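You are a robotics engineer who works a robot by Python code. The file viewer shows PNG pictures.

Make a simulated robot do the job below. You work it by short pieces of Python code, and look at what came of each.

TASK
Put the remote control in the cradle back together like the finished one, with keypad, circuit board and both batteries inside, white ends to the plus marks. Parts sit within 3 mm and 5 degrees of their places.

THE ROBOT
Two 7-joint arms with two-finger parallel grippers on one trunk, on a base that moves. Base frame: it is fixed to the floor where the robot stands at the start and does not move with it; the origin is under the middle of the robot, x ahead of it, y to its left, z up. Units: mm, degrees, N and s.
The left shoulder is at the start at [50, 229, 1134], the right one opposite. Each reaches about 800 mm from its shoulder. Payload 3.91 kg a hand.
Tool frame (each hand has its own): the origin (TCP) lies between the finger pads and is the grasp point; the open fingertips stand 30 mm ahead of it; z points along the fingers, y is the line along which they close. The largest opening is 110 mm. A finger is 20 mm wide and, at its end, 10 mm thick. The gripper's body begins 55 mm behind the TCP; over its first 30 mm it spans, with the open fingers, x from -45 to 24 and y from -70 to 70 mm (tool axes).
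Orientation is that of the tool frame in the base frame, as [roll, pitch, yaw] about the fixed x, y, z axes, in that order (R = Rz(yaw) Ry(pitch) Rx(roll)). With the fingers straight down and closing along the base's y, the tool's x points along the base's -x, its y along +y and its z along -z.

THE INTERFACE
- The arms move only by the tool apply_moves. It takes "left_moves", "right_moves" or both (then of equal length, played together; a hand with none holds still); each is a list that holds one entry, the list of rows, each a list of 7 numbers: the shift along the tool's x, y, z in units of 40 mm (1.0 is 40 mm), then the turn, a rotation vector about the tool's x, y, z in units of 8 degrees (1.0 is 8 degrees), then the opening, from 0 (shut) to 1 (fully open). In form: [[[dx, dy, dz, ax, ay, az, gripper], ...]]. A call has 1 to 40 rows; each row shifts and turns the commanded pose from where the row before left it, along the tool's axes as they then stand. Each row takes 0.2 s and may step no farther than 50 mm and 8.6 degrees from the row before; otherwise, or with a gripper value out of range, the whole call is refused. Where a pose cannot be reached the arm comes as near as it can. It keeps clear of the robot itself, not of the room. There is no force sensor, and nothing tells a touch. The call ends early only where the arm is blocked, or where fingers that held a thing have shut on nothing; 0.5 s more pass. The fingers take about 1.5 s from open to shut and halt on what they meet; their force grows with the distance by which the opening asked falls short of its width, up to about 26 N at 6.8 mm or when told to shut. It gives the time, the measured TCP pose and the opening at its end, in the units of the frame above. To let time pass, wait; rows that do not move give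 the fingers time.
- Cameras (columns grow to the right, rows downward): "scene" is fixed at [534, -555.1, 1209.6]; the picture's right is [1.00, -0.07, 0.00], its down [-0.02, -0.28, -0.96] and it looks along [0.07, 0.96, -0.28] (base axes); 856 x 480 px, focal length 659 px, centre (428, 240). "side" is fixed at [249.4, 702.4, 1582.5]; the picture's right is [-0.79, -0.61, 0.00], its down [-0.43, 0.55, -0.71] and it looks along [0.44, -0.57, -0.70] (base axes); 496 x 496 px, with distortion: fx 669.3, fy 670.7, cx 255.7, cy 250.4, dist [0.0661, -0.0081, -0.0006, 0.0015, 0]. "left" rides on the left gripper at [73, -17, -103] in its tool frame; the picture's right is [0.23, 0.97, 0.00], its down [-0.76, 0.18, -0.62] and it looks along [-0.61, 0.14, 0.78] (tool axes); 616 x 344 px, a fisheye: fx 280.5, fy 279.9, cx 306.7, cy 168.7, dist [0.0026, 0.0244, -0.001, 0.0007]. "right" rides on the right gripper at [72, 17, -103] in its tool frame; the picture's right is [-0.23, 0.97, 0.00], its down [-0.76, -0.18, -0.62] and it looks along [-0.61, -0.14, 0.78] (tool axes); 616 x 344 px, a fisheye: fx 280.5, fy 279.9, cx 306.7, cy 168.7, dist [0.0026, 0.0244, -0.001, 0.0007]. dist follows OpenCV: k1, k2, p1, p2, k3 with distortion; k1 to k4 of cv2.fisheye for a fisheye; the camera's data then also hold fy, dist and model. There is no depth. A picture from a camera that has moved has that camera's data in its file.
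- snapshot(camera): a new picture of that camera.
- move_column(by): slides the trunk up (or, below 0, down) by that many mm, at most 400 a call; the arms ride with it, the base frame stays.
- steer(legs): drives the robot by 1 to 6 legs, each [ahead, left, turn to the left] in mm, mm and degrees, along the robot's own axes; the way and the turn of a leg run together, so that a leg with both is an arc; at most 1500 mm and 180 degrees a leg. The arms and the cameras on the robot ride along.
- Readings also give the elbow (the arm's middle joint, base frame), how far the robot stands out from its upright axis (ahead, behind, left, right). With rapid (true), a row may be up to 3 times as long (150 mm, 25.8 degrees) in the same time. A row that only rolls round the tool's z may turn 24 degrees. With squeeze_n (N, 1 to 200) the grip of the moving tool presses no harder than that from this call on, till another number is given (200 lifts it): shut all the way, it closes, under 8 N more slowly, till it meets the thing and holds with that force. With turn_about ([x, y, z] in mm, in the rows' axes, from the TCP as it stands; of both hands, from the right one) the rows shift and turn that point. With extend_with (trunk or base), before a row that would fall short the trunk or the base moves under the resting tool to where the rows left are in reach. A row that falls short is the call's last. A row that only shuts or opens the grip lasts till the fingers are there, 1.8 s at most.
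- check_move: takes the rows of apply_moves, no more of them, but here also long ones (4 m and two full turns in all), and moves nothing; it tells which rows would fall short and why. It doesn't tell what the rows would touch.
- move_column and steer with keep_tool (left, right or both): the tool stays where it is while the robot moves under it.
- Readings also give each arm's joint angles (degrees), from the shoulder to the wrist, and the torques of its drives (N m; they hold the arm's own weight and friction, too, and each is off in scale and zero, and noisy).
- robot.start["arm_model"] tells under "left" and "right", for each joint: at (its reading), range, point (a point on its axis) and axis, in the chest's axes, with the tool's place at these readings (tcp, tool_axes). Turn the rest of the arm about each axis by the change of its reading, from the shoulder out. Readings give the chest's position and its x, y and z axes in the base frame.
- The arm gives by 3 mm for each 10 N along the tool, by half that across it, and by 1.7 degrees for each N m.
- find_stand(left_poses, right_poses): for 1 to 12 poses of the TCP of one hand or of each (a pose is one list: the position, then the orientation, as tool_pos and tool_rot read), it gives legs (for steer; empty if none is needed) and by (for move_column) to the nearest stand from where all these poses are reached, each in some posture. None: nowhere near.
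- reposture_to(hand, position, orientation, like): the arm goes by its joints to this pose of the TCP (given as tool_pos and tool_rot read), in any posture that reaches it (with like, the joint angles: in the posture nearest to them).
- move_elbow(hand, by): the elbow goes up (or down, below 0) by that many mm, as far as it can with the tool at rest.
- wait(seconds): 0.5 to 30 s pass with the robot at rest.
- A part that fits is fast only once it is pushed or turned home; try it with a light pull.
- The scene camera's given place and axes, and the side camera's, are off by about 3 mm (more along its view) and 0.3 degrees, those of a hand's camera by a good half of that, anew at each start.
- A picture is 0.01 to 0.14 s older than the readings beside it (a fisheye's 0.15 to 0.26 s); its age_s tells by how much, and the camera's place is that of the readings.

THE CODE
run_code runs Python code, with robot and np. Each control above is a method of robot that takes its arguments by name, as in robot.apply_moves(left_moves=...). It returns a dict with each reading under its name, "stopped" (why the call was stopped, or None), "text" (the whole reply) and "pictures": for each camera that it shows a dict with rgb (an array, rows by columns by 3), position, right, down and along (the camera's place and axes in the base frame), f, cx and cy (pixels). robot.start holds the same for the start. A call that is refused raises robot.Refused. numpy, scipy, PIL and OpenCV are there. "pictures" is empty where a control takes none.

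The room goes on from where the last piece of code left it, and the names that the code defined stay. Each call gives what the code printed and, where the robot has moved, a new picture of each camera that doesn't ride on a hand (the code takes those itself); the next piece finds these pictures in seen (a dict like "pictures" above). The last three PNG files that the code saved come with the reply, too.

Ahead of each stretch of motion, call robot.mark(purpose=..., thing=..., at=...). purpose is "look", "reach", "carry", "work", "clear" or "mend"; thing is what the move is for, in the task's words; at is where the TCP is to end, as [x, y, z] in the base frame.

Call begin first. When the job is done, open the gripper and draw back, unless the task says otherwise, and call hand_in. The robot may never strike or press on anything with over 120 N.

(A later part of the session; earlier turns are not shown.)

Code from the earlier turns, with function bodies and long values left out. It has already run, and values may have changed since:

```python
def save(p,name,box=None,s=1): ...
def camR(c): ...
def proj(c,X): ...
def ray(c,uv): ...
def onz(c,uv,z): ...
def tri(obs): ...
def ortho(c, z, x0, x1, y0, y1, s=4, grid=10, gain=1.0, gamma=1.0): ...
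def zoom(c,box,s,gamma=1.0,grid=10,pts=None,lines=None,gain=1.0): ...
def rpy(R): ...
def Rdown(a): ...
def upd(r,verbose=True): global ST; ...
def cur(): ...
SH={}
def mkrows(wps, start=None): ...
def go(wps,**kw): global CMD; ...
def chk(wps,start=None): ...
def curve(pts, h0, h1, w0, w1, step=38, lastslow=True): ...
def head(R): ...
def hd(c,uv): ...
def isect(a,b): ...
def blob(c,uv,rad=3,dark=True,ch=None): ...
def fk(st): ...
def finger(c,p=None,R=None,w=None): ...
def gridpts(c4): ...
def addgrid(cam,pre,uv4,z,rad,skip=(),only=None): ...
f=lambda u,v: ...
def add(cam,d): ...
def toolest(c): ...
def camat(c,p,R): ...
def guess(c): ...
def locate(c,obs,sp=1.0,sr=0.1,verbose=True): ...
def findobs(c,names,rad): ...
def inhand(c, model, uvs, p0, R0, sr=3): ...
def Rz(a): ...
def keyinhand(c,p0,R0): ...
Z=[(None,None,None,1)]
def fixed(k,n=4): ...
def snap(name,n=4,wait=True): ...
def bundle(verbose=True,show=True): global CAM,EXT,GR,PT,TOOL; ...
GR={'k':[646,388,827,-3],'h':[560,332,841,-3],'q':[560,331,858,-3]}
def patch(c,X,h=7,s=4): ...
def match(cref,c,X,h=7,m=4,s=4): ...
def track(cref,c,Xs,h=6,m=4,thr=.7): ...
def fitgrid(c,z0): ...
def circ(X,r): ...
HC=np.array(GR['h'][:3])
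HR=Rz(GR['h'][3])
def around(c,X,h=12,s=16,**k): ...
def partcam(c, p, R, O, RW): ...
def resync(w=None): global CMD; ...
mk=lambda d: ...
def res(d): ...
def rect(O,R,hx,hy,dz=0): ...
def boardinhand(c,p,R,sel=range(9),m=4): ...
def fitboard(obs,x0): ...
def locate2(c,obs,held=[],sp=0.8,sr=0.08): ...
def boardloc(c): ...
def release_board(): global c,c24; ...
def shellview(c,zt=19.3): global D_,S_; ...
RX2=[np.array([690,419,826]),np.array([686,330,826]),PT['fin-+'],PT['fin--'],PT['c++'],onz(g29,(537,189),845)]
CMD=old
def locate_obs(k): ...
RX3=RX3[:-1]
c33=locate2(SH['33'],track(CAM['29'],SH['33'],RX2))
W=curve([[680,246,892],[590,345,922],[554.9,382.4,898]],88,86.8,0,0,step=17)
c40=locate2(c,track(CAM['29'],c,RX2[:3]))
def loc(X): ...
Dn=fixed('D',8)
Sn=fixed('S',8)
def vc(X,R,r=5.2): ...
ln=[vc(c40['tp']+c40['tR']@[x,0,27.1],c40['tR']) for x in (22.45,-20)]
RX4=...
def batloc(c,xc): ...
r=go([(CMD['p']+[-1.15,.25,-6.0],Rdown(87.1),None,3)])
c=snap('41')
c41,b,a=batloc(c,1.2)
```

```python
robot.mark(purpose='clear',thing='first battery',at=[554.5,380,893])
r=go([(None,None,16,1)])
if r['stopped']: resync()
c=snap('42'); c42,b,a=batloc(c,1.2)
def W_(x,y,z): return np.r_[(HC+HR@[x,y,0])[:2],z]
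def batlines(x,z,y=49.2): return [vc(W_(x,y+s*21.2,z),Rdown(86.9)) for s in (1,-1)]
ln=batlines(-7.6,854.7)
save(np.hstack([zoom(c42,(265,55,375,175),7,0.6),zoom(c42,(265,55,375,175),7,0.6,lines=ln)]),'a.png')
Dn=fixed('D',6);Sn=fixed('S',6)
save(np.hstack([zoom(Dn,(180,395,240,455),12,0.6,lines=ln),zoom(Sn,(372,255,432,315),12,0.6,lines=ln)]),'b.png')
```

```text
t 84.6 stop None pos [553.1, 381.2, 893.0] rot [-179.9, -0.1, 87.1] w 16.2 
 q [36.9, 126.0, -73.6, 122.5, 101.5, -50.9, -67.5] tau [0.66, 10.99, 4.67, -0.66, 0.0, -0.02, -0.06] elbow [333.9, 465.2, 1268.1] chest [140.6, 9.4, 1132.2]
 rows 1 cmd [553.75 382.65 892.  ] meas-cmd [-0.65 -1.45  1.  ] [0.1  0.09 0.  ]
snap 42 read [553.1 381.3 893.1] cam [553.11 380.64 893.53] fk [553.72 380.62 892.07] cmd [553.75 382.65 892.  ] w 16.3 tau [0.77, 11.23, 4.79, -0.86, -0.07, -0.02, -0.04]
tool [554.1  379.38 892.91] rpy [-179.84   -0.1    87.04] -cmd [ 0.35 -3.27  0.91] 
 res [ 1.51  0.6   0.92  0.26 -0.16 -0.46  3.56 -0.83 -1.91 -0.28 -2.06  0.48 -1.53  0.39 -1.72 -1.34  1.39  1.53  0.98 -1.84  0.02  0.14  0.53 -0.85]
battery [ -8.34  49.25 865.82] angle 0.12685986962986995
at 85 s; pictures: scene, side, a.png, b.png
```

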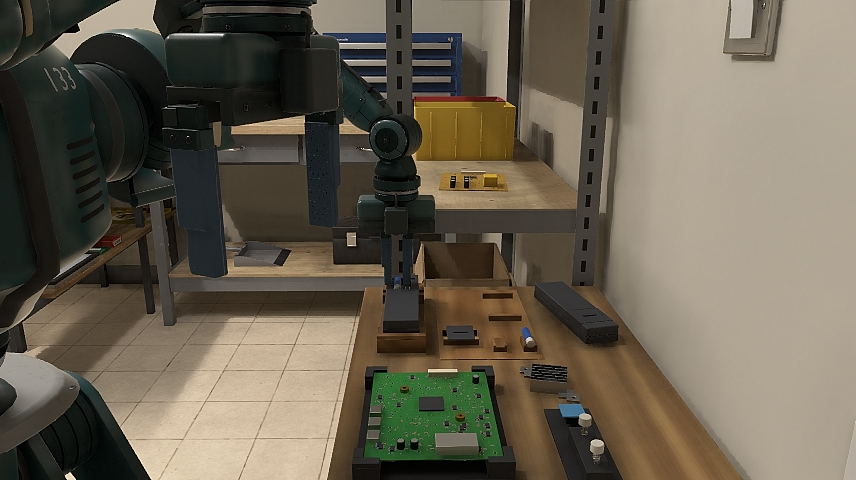

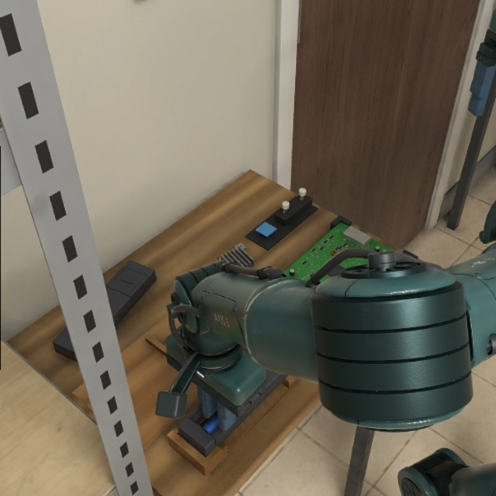

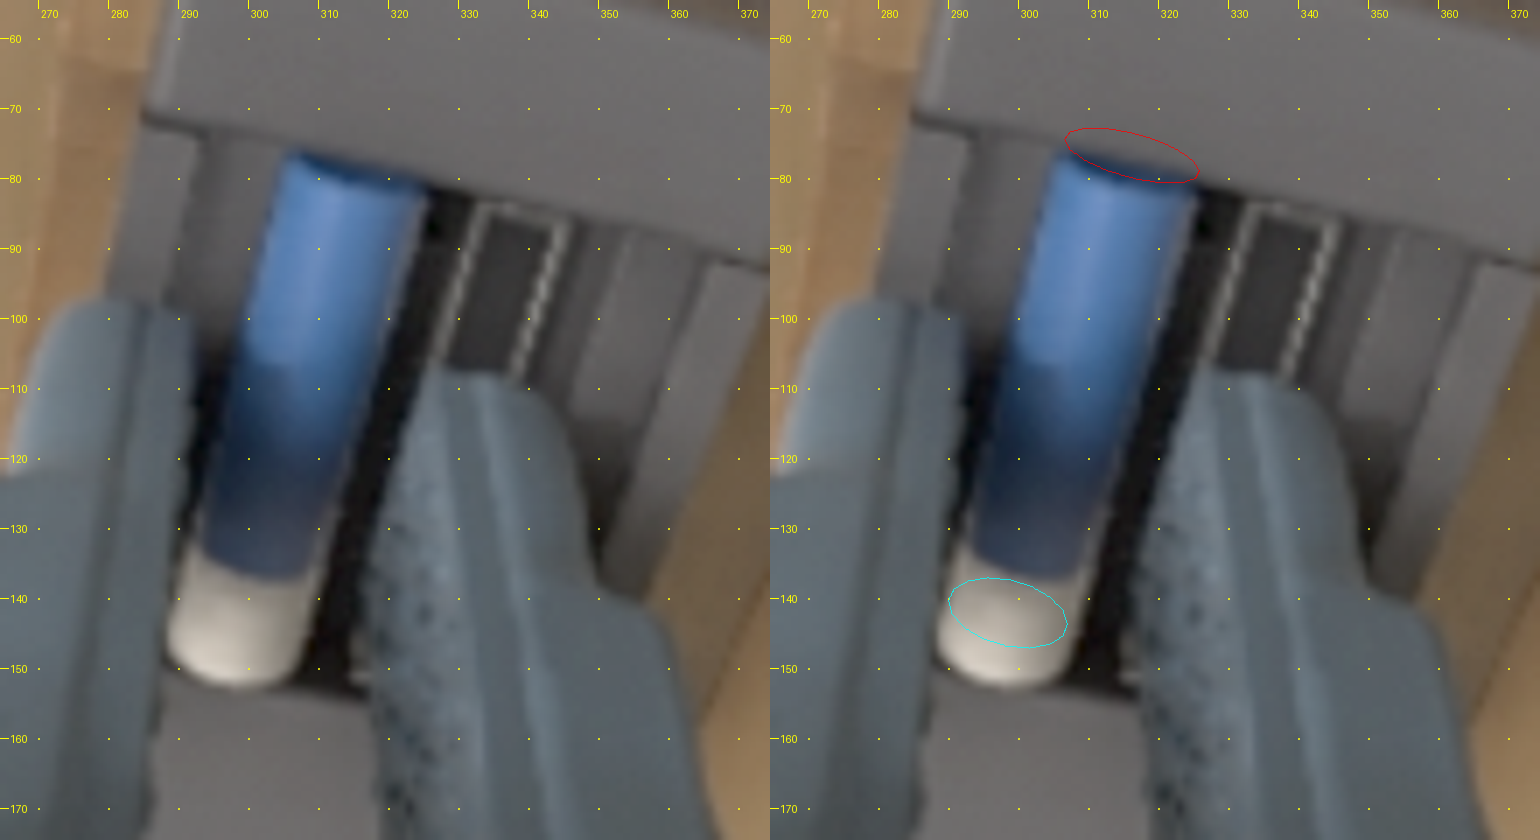

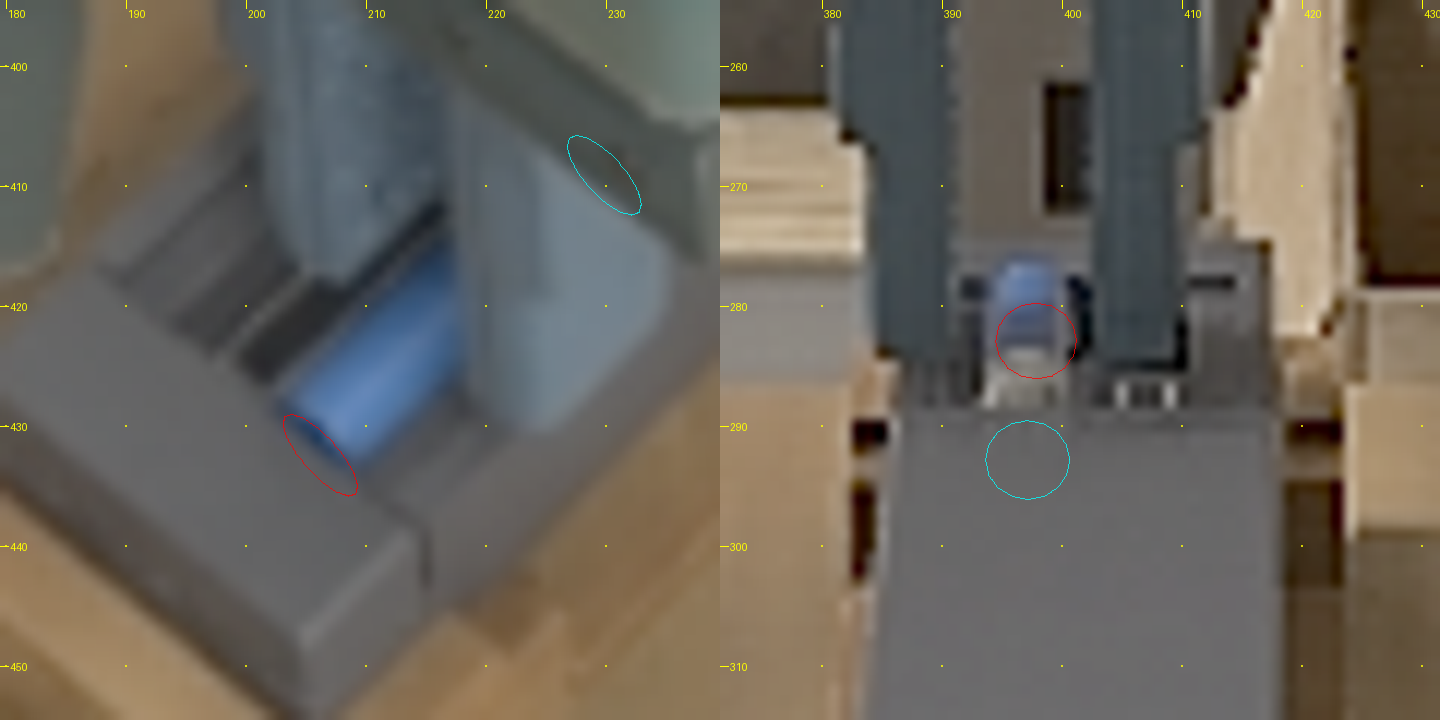

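```python
robot.mark(purpose='work',thing='first battery',at=[560.8,380,890])
OFF=np.array([.5,-3.1,.3])
p=W_(-1.6,49.1,0)-OFF
r=go([(CMD['p']+[0,0,5.5],None,None,6),(np.r_[p[:2],898],None,0,7),(None,None,None,1),(np.r_[p[:2],884],None,None,3)],squeeze_n=10)
if r['stopped']: resync()
c=snap('43'); c43,b,a=batloc(c,1.2)
def batview(c,ln):
    save(np.hstack([zoom(c,(265,55,375,175),7,0.6),zoom(c,(265,55,375,175),7,0.6,lines=ln)]),'a.png')
    Dn=fixed('D',6);Sn=fixed('S',6)
    save(np.hstack([zoom(Dn,(180,395,240,455),12,0.6,lines=ln),zoom(Sn,(372,255,432,315),12,0.6,lines=ln)]),'b.png')
batview(c43,batlines(-7.6,854.7))
```

```text
t 87.0 stop None pos [560.7, 381.0, 889.9] rot [180.0, -0.2, 87.1] w 0.0 
 q [36.5, 124.5, -73.2, 121.0, 101.2, -50.9, -67.4] tau [-0.99, 7.2, 2.75, -0.61, -0.06, 0.05, -0.06] elbow [340.0, 463.9, 1266.1] chest [138.4, 9.5, 1132.4]
 rows 8 cmd [560.11 383.22 884.  ] meas-cmd [ 0.59 -2.22  5.9 ] [ 0.2  -0.01  0.  ]
snap 43 read [560.7 381.  889.9] cam [560.57 381.28 889.37] fk [559.01 381.87 888.63] cmd [560.11 383.22 884.  ] w 0.0 tau [-0.65, 7.71, 2.6, -0.38, -0.11, 0.12, -0.04]
tool [560.65 380.17 890.2 ] rpy [-179.95   -0.22   87.08] -cmd [ 0.54 -3.05  6.2 ] 
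 res [ 5.2   0.32  1.88  0.24 -2.71 -1.4   2.74  0.59 -1.32 -0.03 -1.51  0.38 -2.69 -0.33 -1.98 -1.93  2.39  2.41  0.69 -1.51  1.12  0.56  0.45 -0.87]
battery [ -1.79  50.45 863.1 ] angle 0.1742835879989446
at 87 s; pictures: scene, side, a.png, b.png
```

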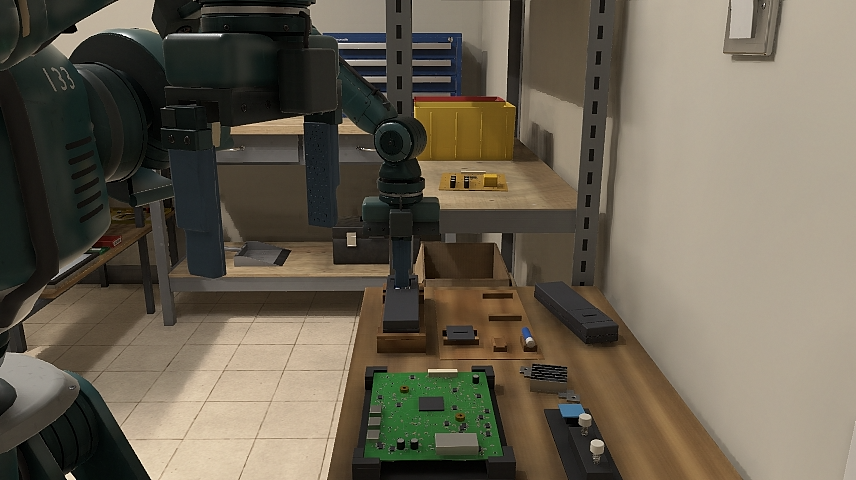

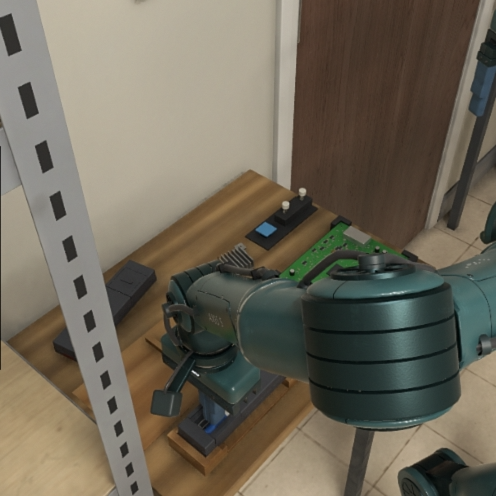

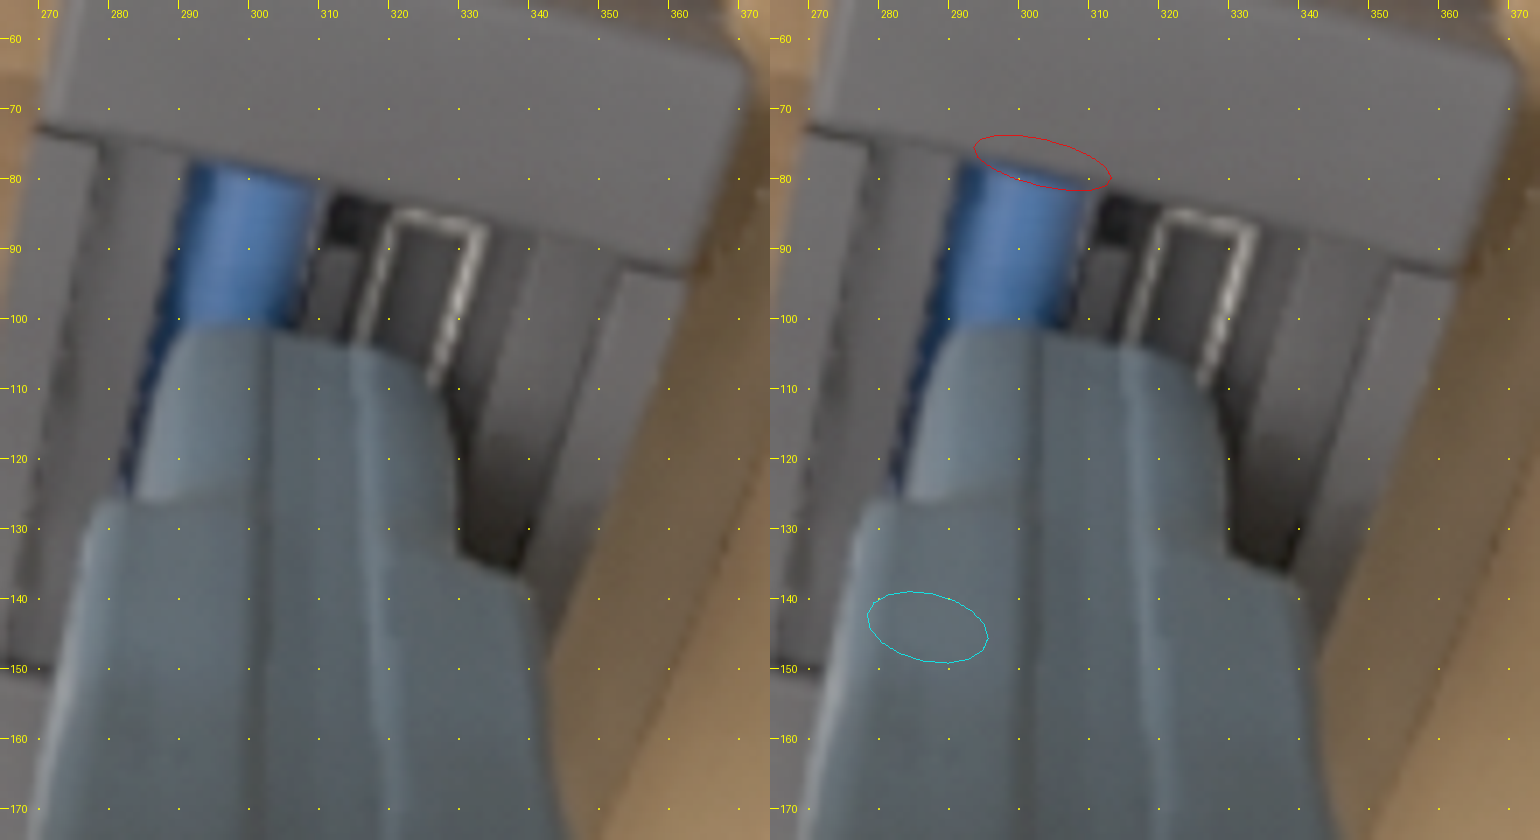

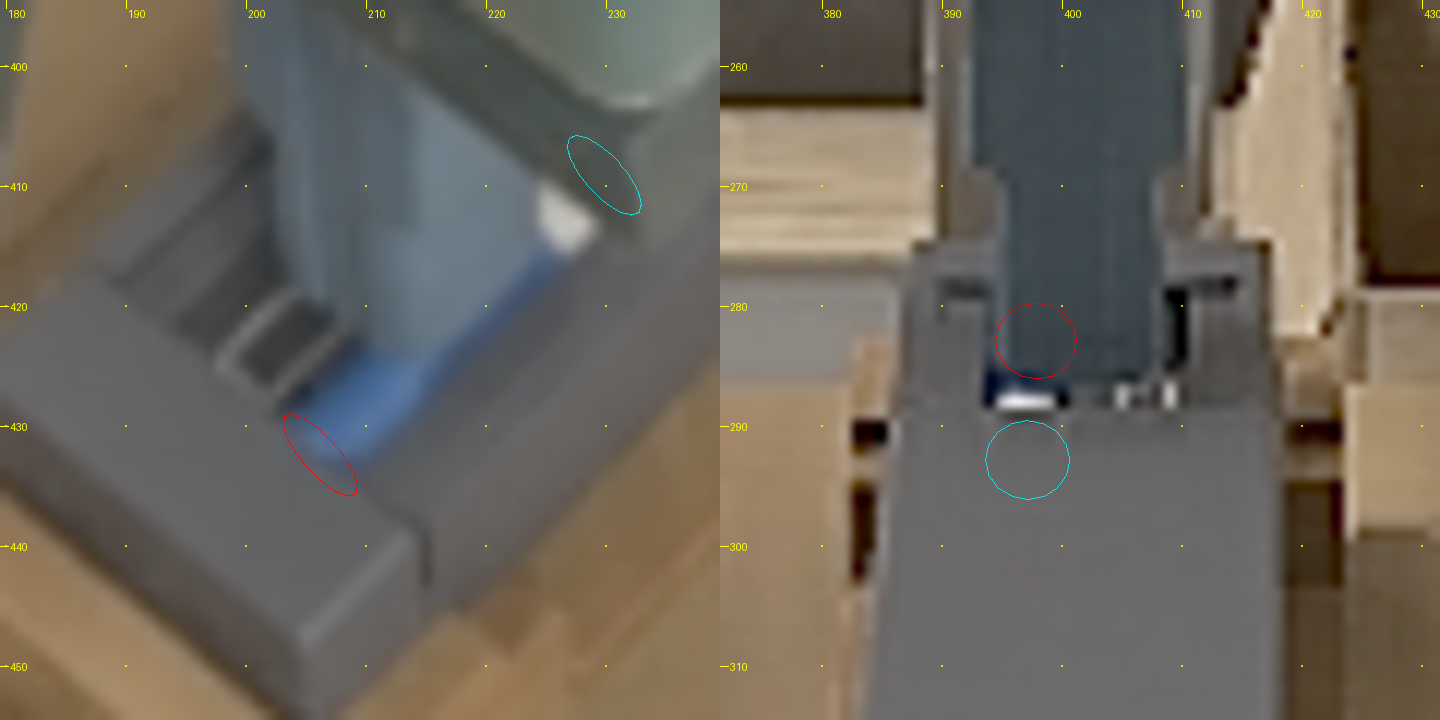

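```python
robot.mark(purpose='reach',thing='second battery',at=[724.4,241.3,860])
w0=[(np.r_[CMD['p'][:2],899],None,None,8)]
old=dict(CMD); CMD=mkrows(w0)[1]; W=curve([[575,370,915],[718,250,915],[724.4,244,872]],87.1,88.4,0,14.5,step=32); CMD=old
W=[(p,R,14.5,s) for p,R,w,s in W]
r=go(w0+W)
if r['stopped']: resync()
c=snap('44'); c44=locate2(c,track(CAM['34'],c,RX3))
ln=[vc(PT[n],Rdown(88.6)) for n in ('Bb','Bw')]
save(zoom(c44,(260,50,360,175),8,0.7,lines=ln),'a.png')
Dn=fixed('D',6);Sn=fixed('S',6); ln=batlines(-7.6,854.7)
save(np.hstack([zoom(Dn,(180,395,240,455),12,0.6,lines=ln),zoom(Sn,(372,255,432,315),12,0.6,lines=ln)]),'b.png')
```

```text
t 89.9 stop None pos [725.6, 241.9, 870.8] rot [-179.9, 0.0, 88.4] w 14.9 
 q [34.6, 77.5, -38.6, 94.9, 79.5, -87.7, -50.8] tau [7.73, 11.37, 6.78, 2.38, -0.09, 0.04, 0.0] elbow [484.8, 422.1, 1076.4] chest [140.3, 9.5, 1133.6]
 rows 10 cmd [724.4 244.  872. ] meas-cmd [ 1.2 -2.1 -1.2] [ 0.   0.1 -0. ]
snap 44 read [725.3 241.9 870.6] cam [724.49 242.81 871.42] fk [724.8  241.74 870.85] cmd [724.4 244.  872. ] w 14.9 tau [7.66, 11.75, 6.98, 2.16, 0.01, 0.04, -0.05]
tool [724.46 241.05 870.73] rpy [179.92  -0.04  88.01] -cmd [ 0.06 -2.95 -1.27] 
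 res [ -2.77   0.5    0.63  -0.07  -0.28  -0.28 -19.22   6.44   0.6    0.16   2.22  -1.64   0.87  -0.73  -0.51  -1.37  -0.28   0.13  -0.84  -3.  ]
at 90 s; pictures: scene, side, a.png, b.png
```

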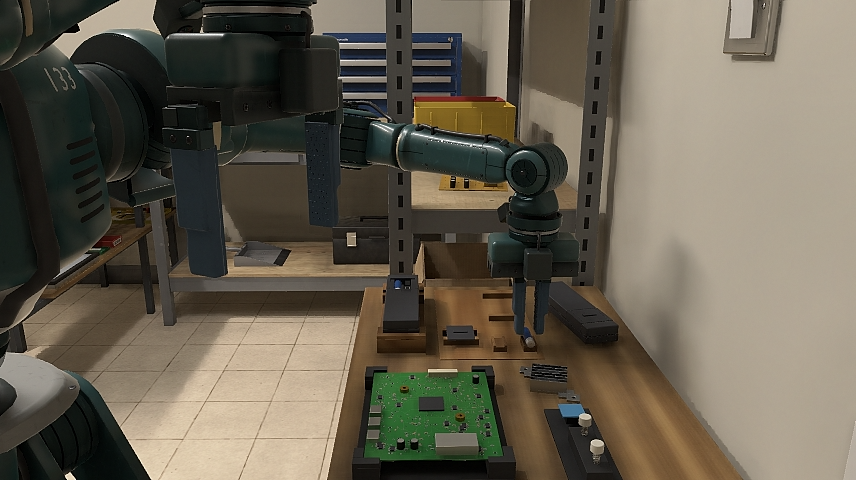

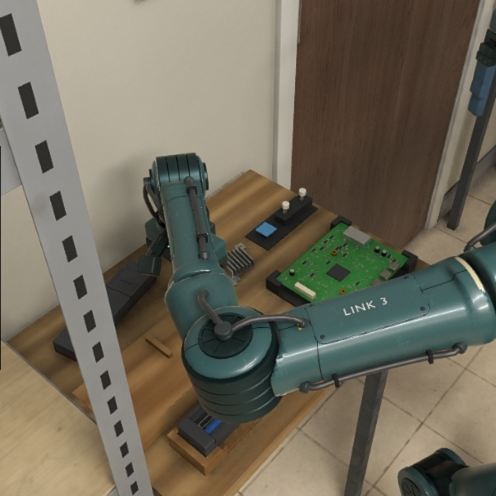

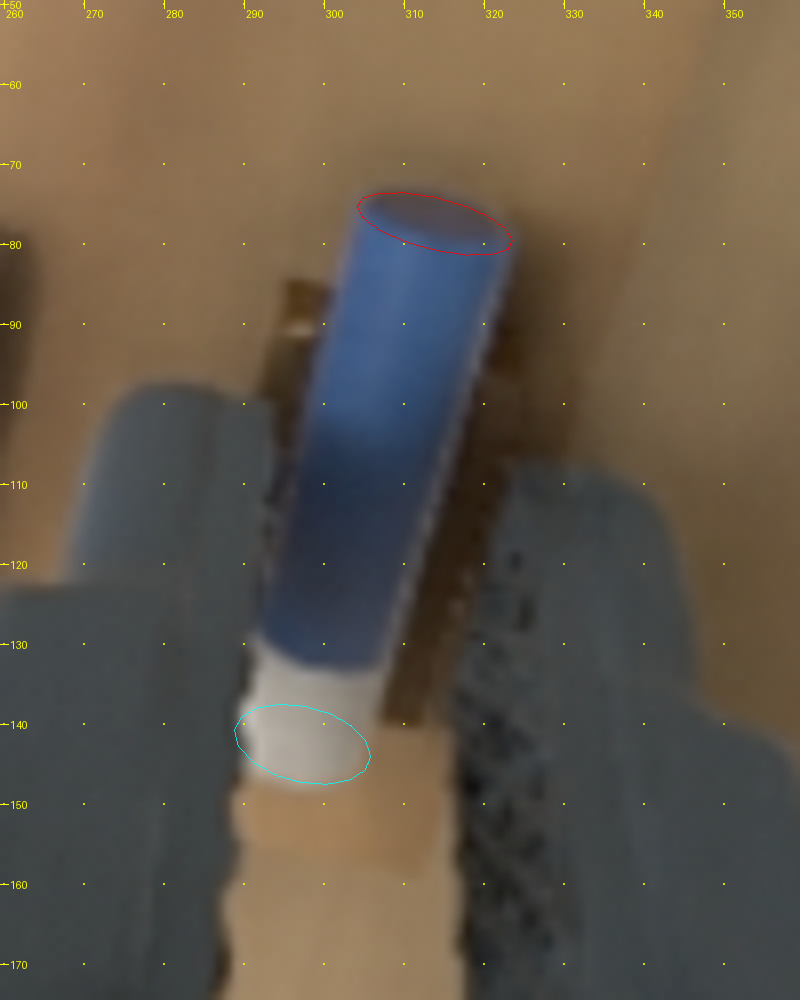

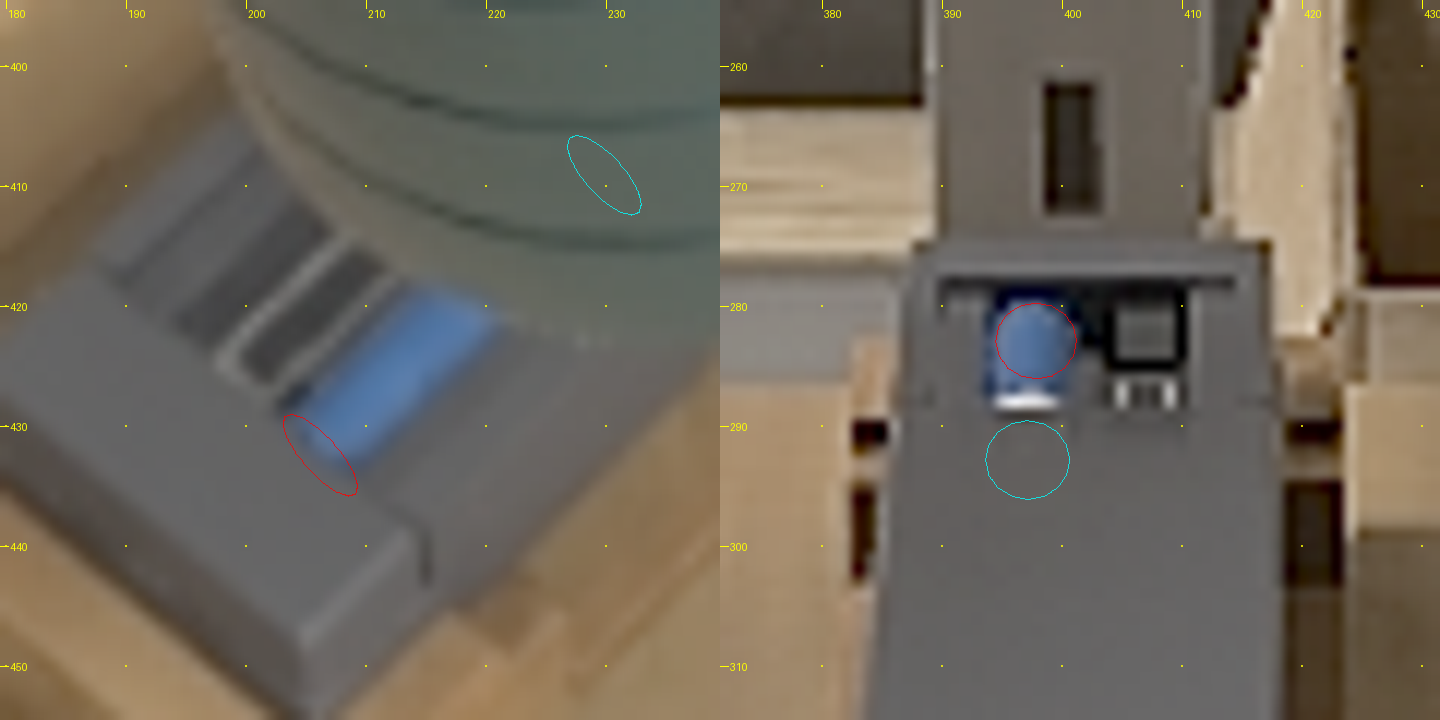

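```python
r=go([([724.6,244.2,860.2],Rdown(88.5),None,5)]+Z+[(None,None,0,1)],squeeze_n=10)
if r['stopped']: resync()
c=snap('45'); ims=[zoom(SH['39'],(265,55,375,175),5,0.6),zoom(c,(265,55,375,175),5,0.6)]
g=guess(c); print(g['tp'])
if 8.9<c['w']<10.5 and g['tp'][2]<861.2:
    robot.mark(purpose='carry',thing='second battery',at=[569,379,892])
    p=W_(6.9,49.1-.8,0)-OFF
    w0=[(CMD['p']+[0,0,6],None,None,6)]
    old=dict(CMD); CMD=mkrows(w0)[1]; W=curve([[720,248,895],[605,345,922],np.r_[p[:2],897.5]],88.5,87,0,0,step=18); CMD=old
    r=go(w0+W)
    if r['stopped']: resync()
    c=snap('46'); ims.append(zoom(c,(265,55,375,175),5,0.6))
    save(np.hstack(ims),'a.png')
    c46,b,a=batloc(c,0.8)
else: save(np.hstack(ims),'a.png')
```

```text
t 91.7 stop None pos [723.7, 243.1, 859.8] rot [179.9, -0.1, 88.2] w 9.5 
 q [33.3, 77.5, -39.1, 94.9, 79.1, -85.8, -50.7] tau [7.11, 11.09, 6.13, 1.95, 0.02, 0.04, -0.05] elbow [486.7, 425.4, 1074.0] chest [140.2, 9.4, 1133.6]
 rows 5 cmd [724.6 244.2 860.2] meas-cmd [-0.9 -1.1 -0.4] [ 0.1 -0.1 -0.3]
snap 45 read [723.7 243.1 859.8] cam [723.12 242.49 860.98] fk [723.68 242.72 860.32] cmd [724.6 244.2 860.2] w 9.4 tau [7.15, 10.82, 6.18, 1.84, -0.03, 0.03, -0.02]
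[723.5  242.77 860.37]
t 95.4 stop None pos [568.5, 381.1, 899.0] rot [-180.0, 0.0, 87.2] w 9.4 
 q [34.8, 124.9, -70.1, 120.1, 103.7, -52.2, -68.4] tau [1.0, 11.21, 5.35, -1.07, -0.05, -0.06, -0.02] elbow [341.3, 462.2, 1266.3] chest [140.4, 9.5, 1133.3]
 rows 14 cmd [568.55 381.97 897.5 ] meas-cmd [-0.05 -0.87  1.5 ] [0.  0.  0.2]
snap 46 read [568.7 381.1 899.1] cam [567.69 381.76 898.55] fk [568.34 380.14 899.23] cmd [568.55 381.97 897.5 ] w 9.4 tau [1.6, 11.28, 4.99, -0.89, -0.04, 0.0, -0.08]
weak [534.12 432.11 844.  ] 0.6647483
tool [568.73 379.42 898.85] rpy [-179.7    -0.13   86.87] -cmd [ 0.17 -2.55  1.35] 
 res [  2.21   0.95   1.68   0.45 -11.03  -1.2   -0.66   0.41  -0.41   0.13   0.78   0.52   1.    -0.04  -1.7   -1.82   0.6   -1.98  -0.14  -0.23   1.14
   2.47]
battery [  6.2   49.7  871.75] angle -0.03812828156411108
at 96 s; pictures: scene, side, a.png
```

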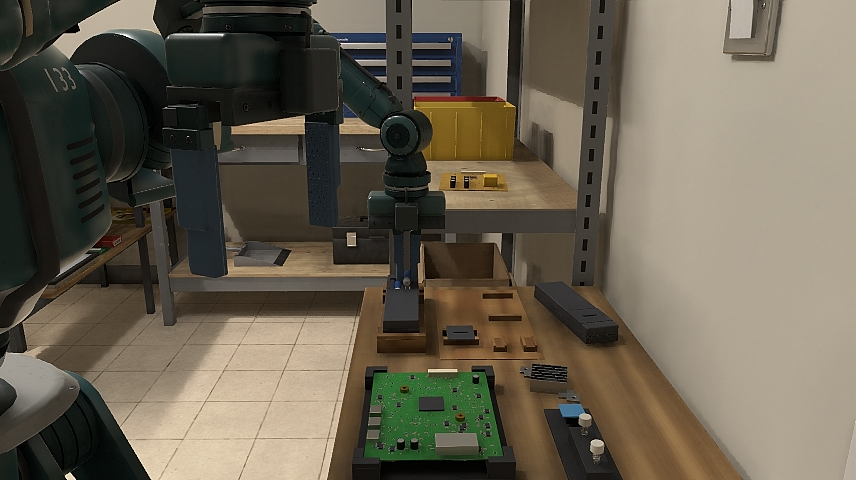

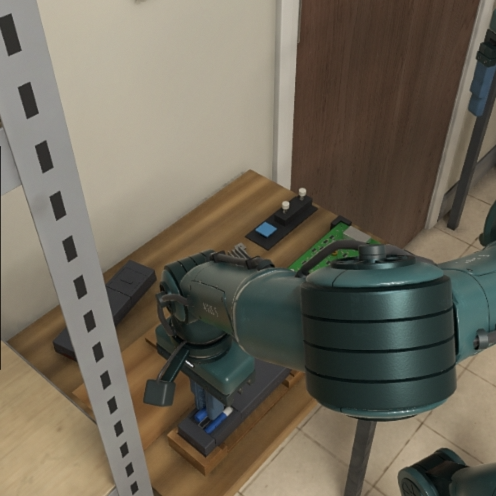

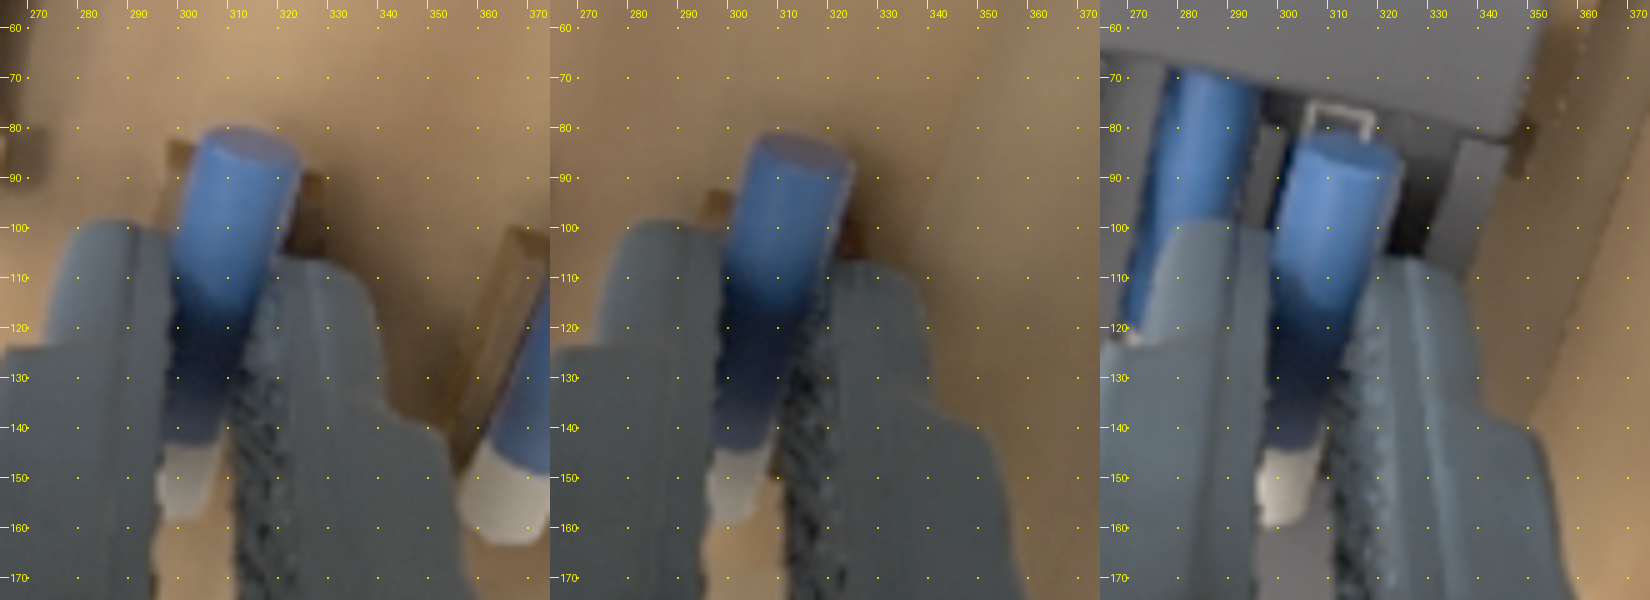

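```python
def remloc(c,verbose=True):
    o=locate2(c,track(c40,c,RX4[4:5]+RX4[6:],h=5,m=3,thr=.75))
    ds=[]
    for X in RX4[:2]+[RX4[3]]:
        u,sc,d=match(c40,o,X,4,3); ds.append(d); print(' remote shift',sc,d)
    return o,np.median(ds,0)
c46,dR=remloc(SH['46']); b=loc(c46['tp']+c46['tR']@[.45,-.2,27.2]-dR); print('battery rel',b,head(c46['tR'])-90-GR['h'][3])
save(zoom(c46,(245,25,365,125),10,0.6,lines=[[W_(x,y,860.3)+dR for y in (26.3,72)] for x in (-13.2,12.3)]),'a.png')
```

```text
tool [568.75 379.45 898.38] rpy [-179.74   -0.11   86.81] -cmd [ 0.2  -2.51  0.88] 
 res [-0.67  0.7   1.21  0.5   1.23  0.44 -1.54 -2.28  0.64 -1.93 -0.73 -0.54  0.59  1.68]
 remote shift 0.947024 [-0.14  0.31  0.  ]
 remote shift 0.8953718 [-0.24  0.17  0.  ]
 remote shift 0.9361182 [0.07 0.18 0.  ]
battery rel [  6.4   49.2  871.18] -0.1007007085388647
at 96 s; pictures: a.png
```

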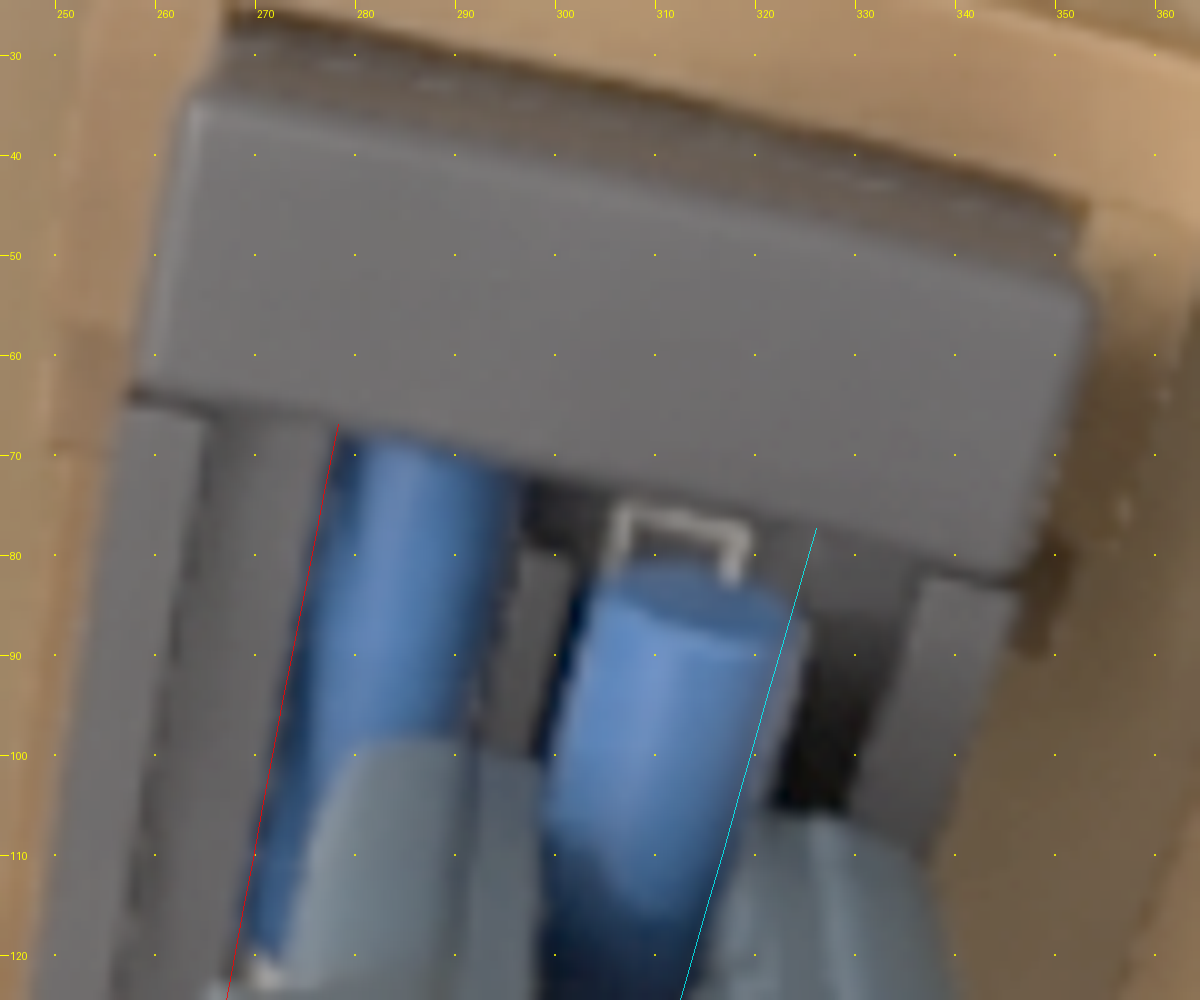

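```python
r=go([(CMD['p']+[.6,0,-5.7],None,None,3)])
if r['stopped']: resync()
c=snap('47'); c47,dR=remloc(c); b=loc(c47['tp']+c47['tR']@[.45,-.2,27.2]-dR); print('battery rel',b,head(c47['tR'])-90-GR['h'][3])
if abs(b[0]-7)<1.1 and abs(b[1]-49.3)<0.75:
    robot.mark(purpose='clear',thing='second battery',at=[569,379,893])
    r=go([(None,None,16,1)])
    if r['stopped']: resync()
    c=snap('48'); c48,dR=remloc(c); batview(c48,batlines(7,854.7))
```

```text
t 96.6 stop None pos [571.3, 380.5, 893.3] rot [-179.9, -0.1, 86.7] w 9.4 
 q [34.5, 123.9, -70.5, 119.6, 102.8, -51.6, -68.3] tau [0.82, 10.83, 4.4, -0.59, 0.1, 0.07, -0.07] elbow [346.9, 462.7, 1266.5] chest [140.4, 9.4, 1133.4]
 rows 2 cmd [569.15 381.97 891.8 ] meas-cmd [ 2.15 -1.47  1.5 ] [ 0.11  0.09 -0.3 ]
snap 47 read [571.2 380.5 893.4] cam [569.05 381.19 893.37] fk [569.73 380.54 893.58] cmd [569.15 381.97 891.8 ] w 9.4 tau [0.99, 10.79, 4.47, 0.0, 0.11, -0.03, -0.02]
tool [570.08 379.32 892.43] rpy [-179.87   -0.05   86.6 ] -cmd [ 0.92 -2.65  0.63] 
 res [-0.07 -0.48  1.12  0.76  0.32  0.23 -3.33 -0.24  0.1  -1.78 -1.28 -0.38  0.53 -0.88]
 remote shift 0.9483876 [-0.    0.08  0.  ]
 remote shift 0.9176028 [-0.17  0.14  0.  ]
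 remote shift 0.91612846 [0.69 0.2  0.  ]
battery rel [  7.65  49.14 865.23] -0.3038774320573605
t 97.6 stop None pos [567.6, 380.8, 893.3] rot [-179.9, -0.1, 86.7] w 16.0 
 q [34.5, 124.2, -70.8, 120.0, 102.8, -51.3, -68.3] tau [1.42, 10.35, 4.89, -0.89, 0.05, 0.14, -0.08] elbow [346.3, 461.7, 1267.7] chest [140.1, 9.3, 1133.4]
 rows 1 cmd [569.15 381.97 891.8 ] meas-cmd [-1.55 -1.17  1.5 ] [ 0.11  0.09 -0.3 ]
snap 48 read [567.6 380.8 893.3] cam [567.72 381.49 891.14] fk [567.73 380.95 893.19] cmd [569.15 381.97 891.8 ] w 16.0 tau [0.99, 9.72, 4.85, -0.97, -0.07, 0.2, -0.05]
tool [568.02 379.4  892.66] rpy [-179.93   -0.12   86.59] -cmd [-1.13 -2.56  0.86] 
 res [-0.07 -0.48  0.89  0.51  0.21  0.26 -1.58  0.16  0.43 -2.1   0.15 -0.29  0.03 -1.09]
 remote shift 0.9772336 [ 0.84 -0.02  0.  ]
 remote shift 0.9610832 [0.79 0.03 0.  ]
 remote shift 0.9770535 [0.92 0.34 0.  ]
at 98 s; pictures: scene, side, a.png, b.png
```

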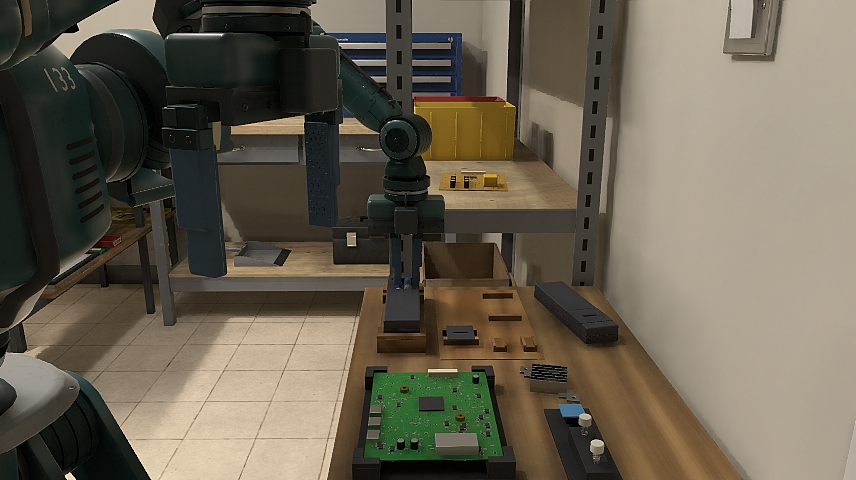

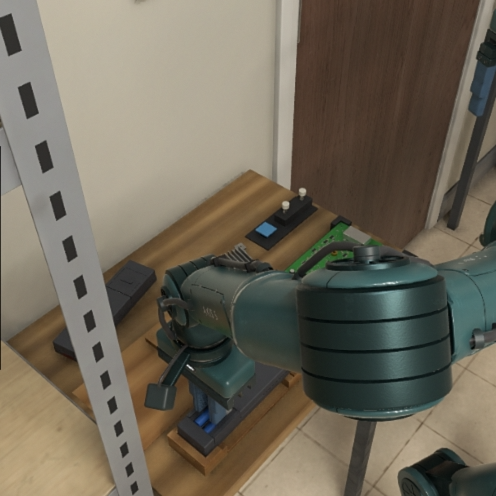

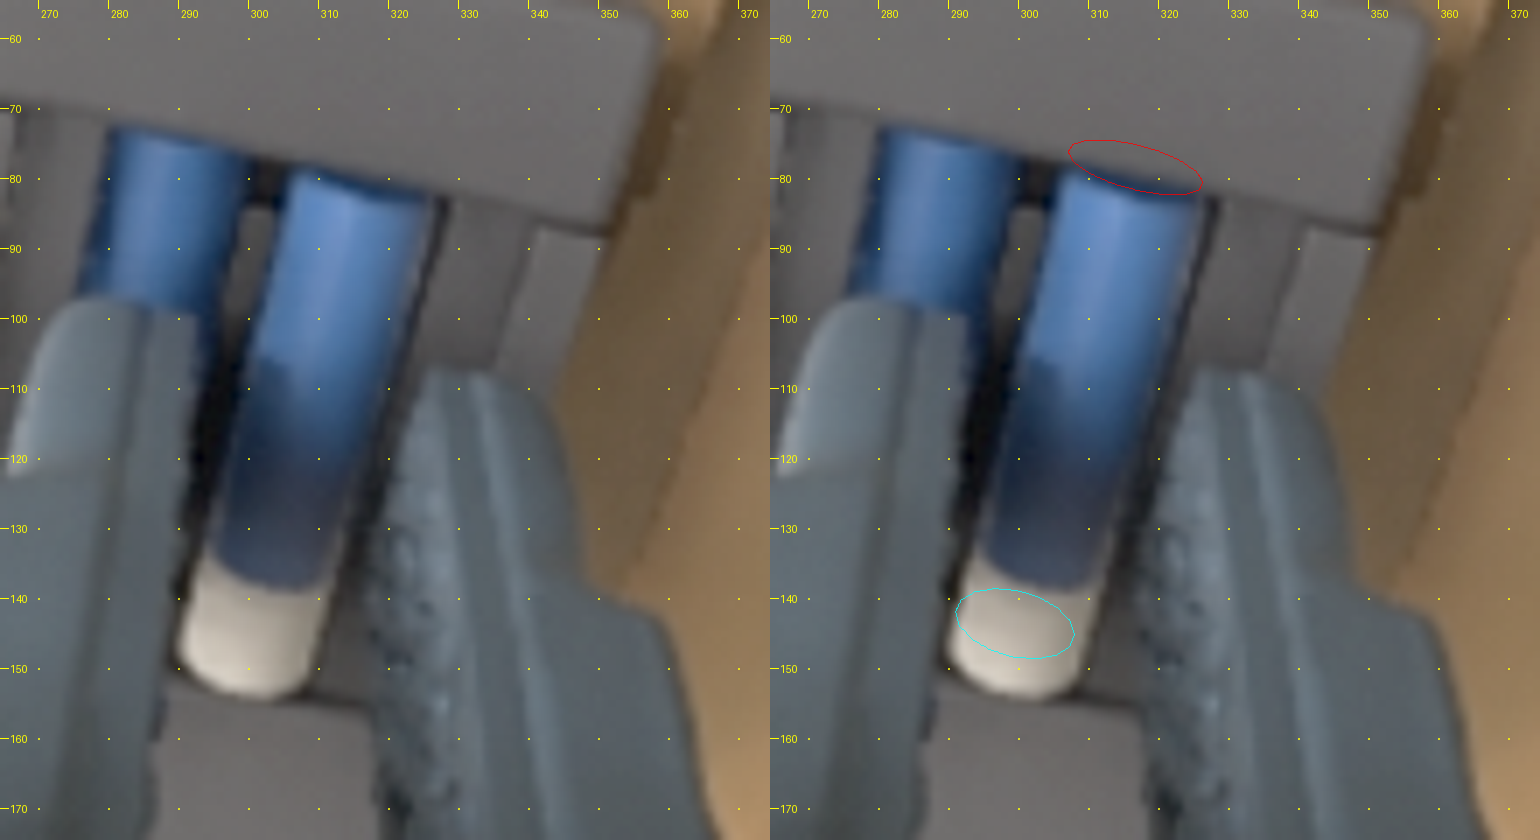

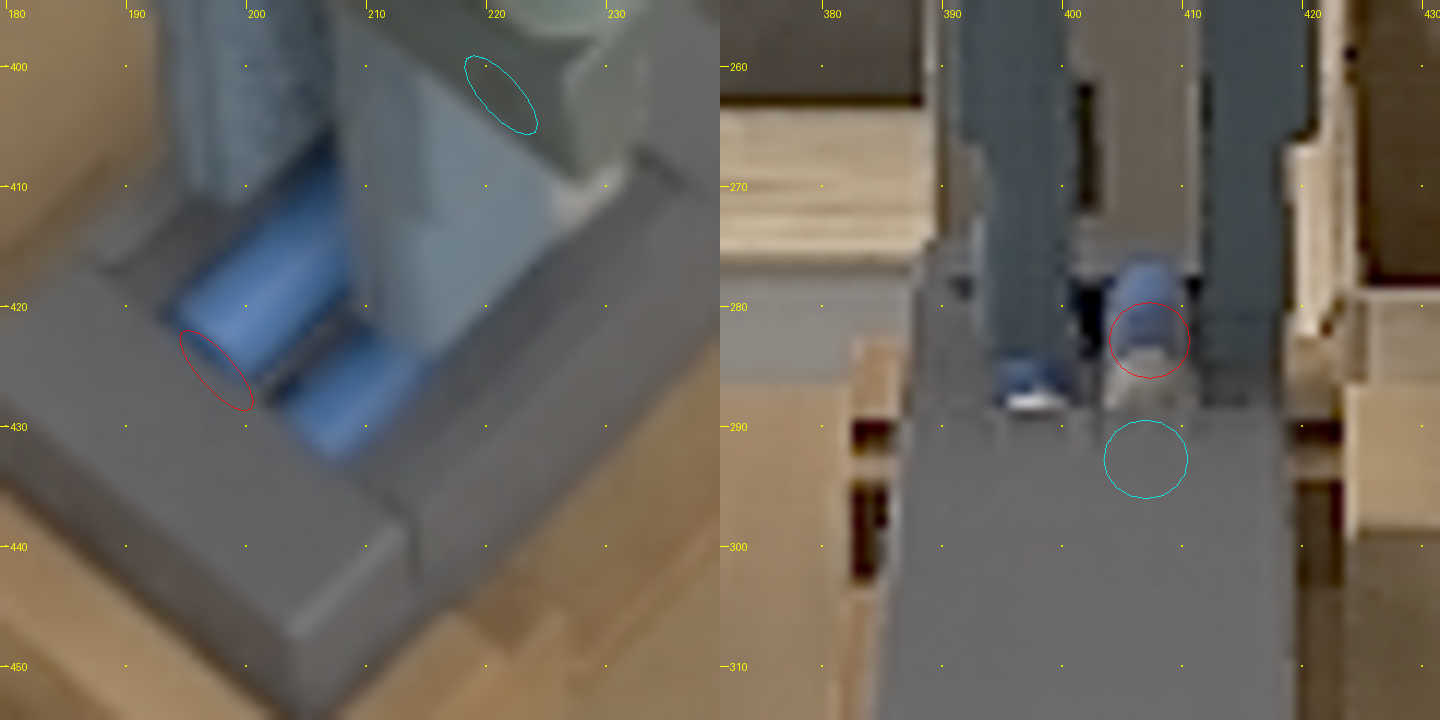

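```python
robot.mark(purpose='work',thing='second battery',at=[563.5,380,890])
OFF=np.array([.5,-2.6,.6])
p=W_(1.3,49.1,0)-OFF
r=go([(CMD['p']+[0,0,5.7],None,None,6),(np.r_[p[:2],898],None,0,7),(None,None,None,1),(np.r_[p[:2],882.5],None,None,3)],squeeze_n=10)
if r['stopped']: resync()
c=snap('49'); c49,dR=remloc(c); batview(c49,batlines(7.7,854.7))
print([PT[n] for n in ['c--','c+-','c++','c-+']])
CO=np.mean([PT[n] for n in ['c--','c+-','c++','c-+']],0)
save(np.hstack([ortho(CAM['34'],831.3,605,667,236,298,s=12,gamma=.6,grid=5),ortho(CAM['34'],845,788,850,250,312,s=12,gamma=.6,grid=5)]),'c.png')
```

```text
t 100.1 stop None pos [562.5, 382.4, 889.9] rot [179.7, -0.2, 86.8] w 0.1 
 q [34.5, 124.5, -71.9, 120.6, 102.0, -49.9, -68.0] tau [-1.89, 5.1, 0.78, 0.32, -0.06, 0.11, 0.0] elbow [343.1, 464.4, 1270.0] chest [139.6, 9.3, 1133.6]
 rows 9 cmd [563.   382.57 882.5 ] meas-cmd [-0.5  -0.17  7.4 ] [ 0.18 -0.31 -0.2 ]
snap 49 read [562.5 382.4 889.9] cam [562.69 381.84 889.84] fk [563.64 381.29 890.29] cmd [563.   382.57 882.5 ] w 0.1 tau [-1.35, 6.44, 1.04, 0.82, 0.05, -0.01, -0.04]
tool [563.64 379.82 889.74] rpy [179.72  -0.22  86.66] -cmd [ 0.64 -2.75  7.24] 
 res [ 0.2   0.2  -0.3   0.01 -0.32 -1.8   0.36  1.61  0.87 -2.53 -0.34  0.54 -0.26 -1.13]
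 remote shift 0.9818112 [ 0.53 -0.1   0.  ]
 remote shift 0.97622705 [ 0.6  -0.06  0.  ]
 remote shift 0.975718 [0.38 0.41 0.  ]
[array([616.9 , 246.09, 831.44]), array([653.51, 244.13, 831.22]), array([655.61, 287.9 , 831.37]), array([618.89, 289.67, 831.01])]
at 101 s; pictures: scene, side, a.png, b.png, c.png
```

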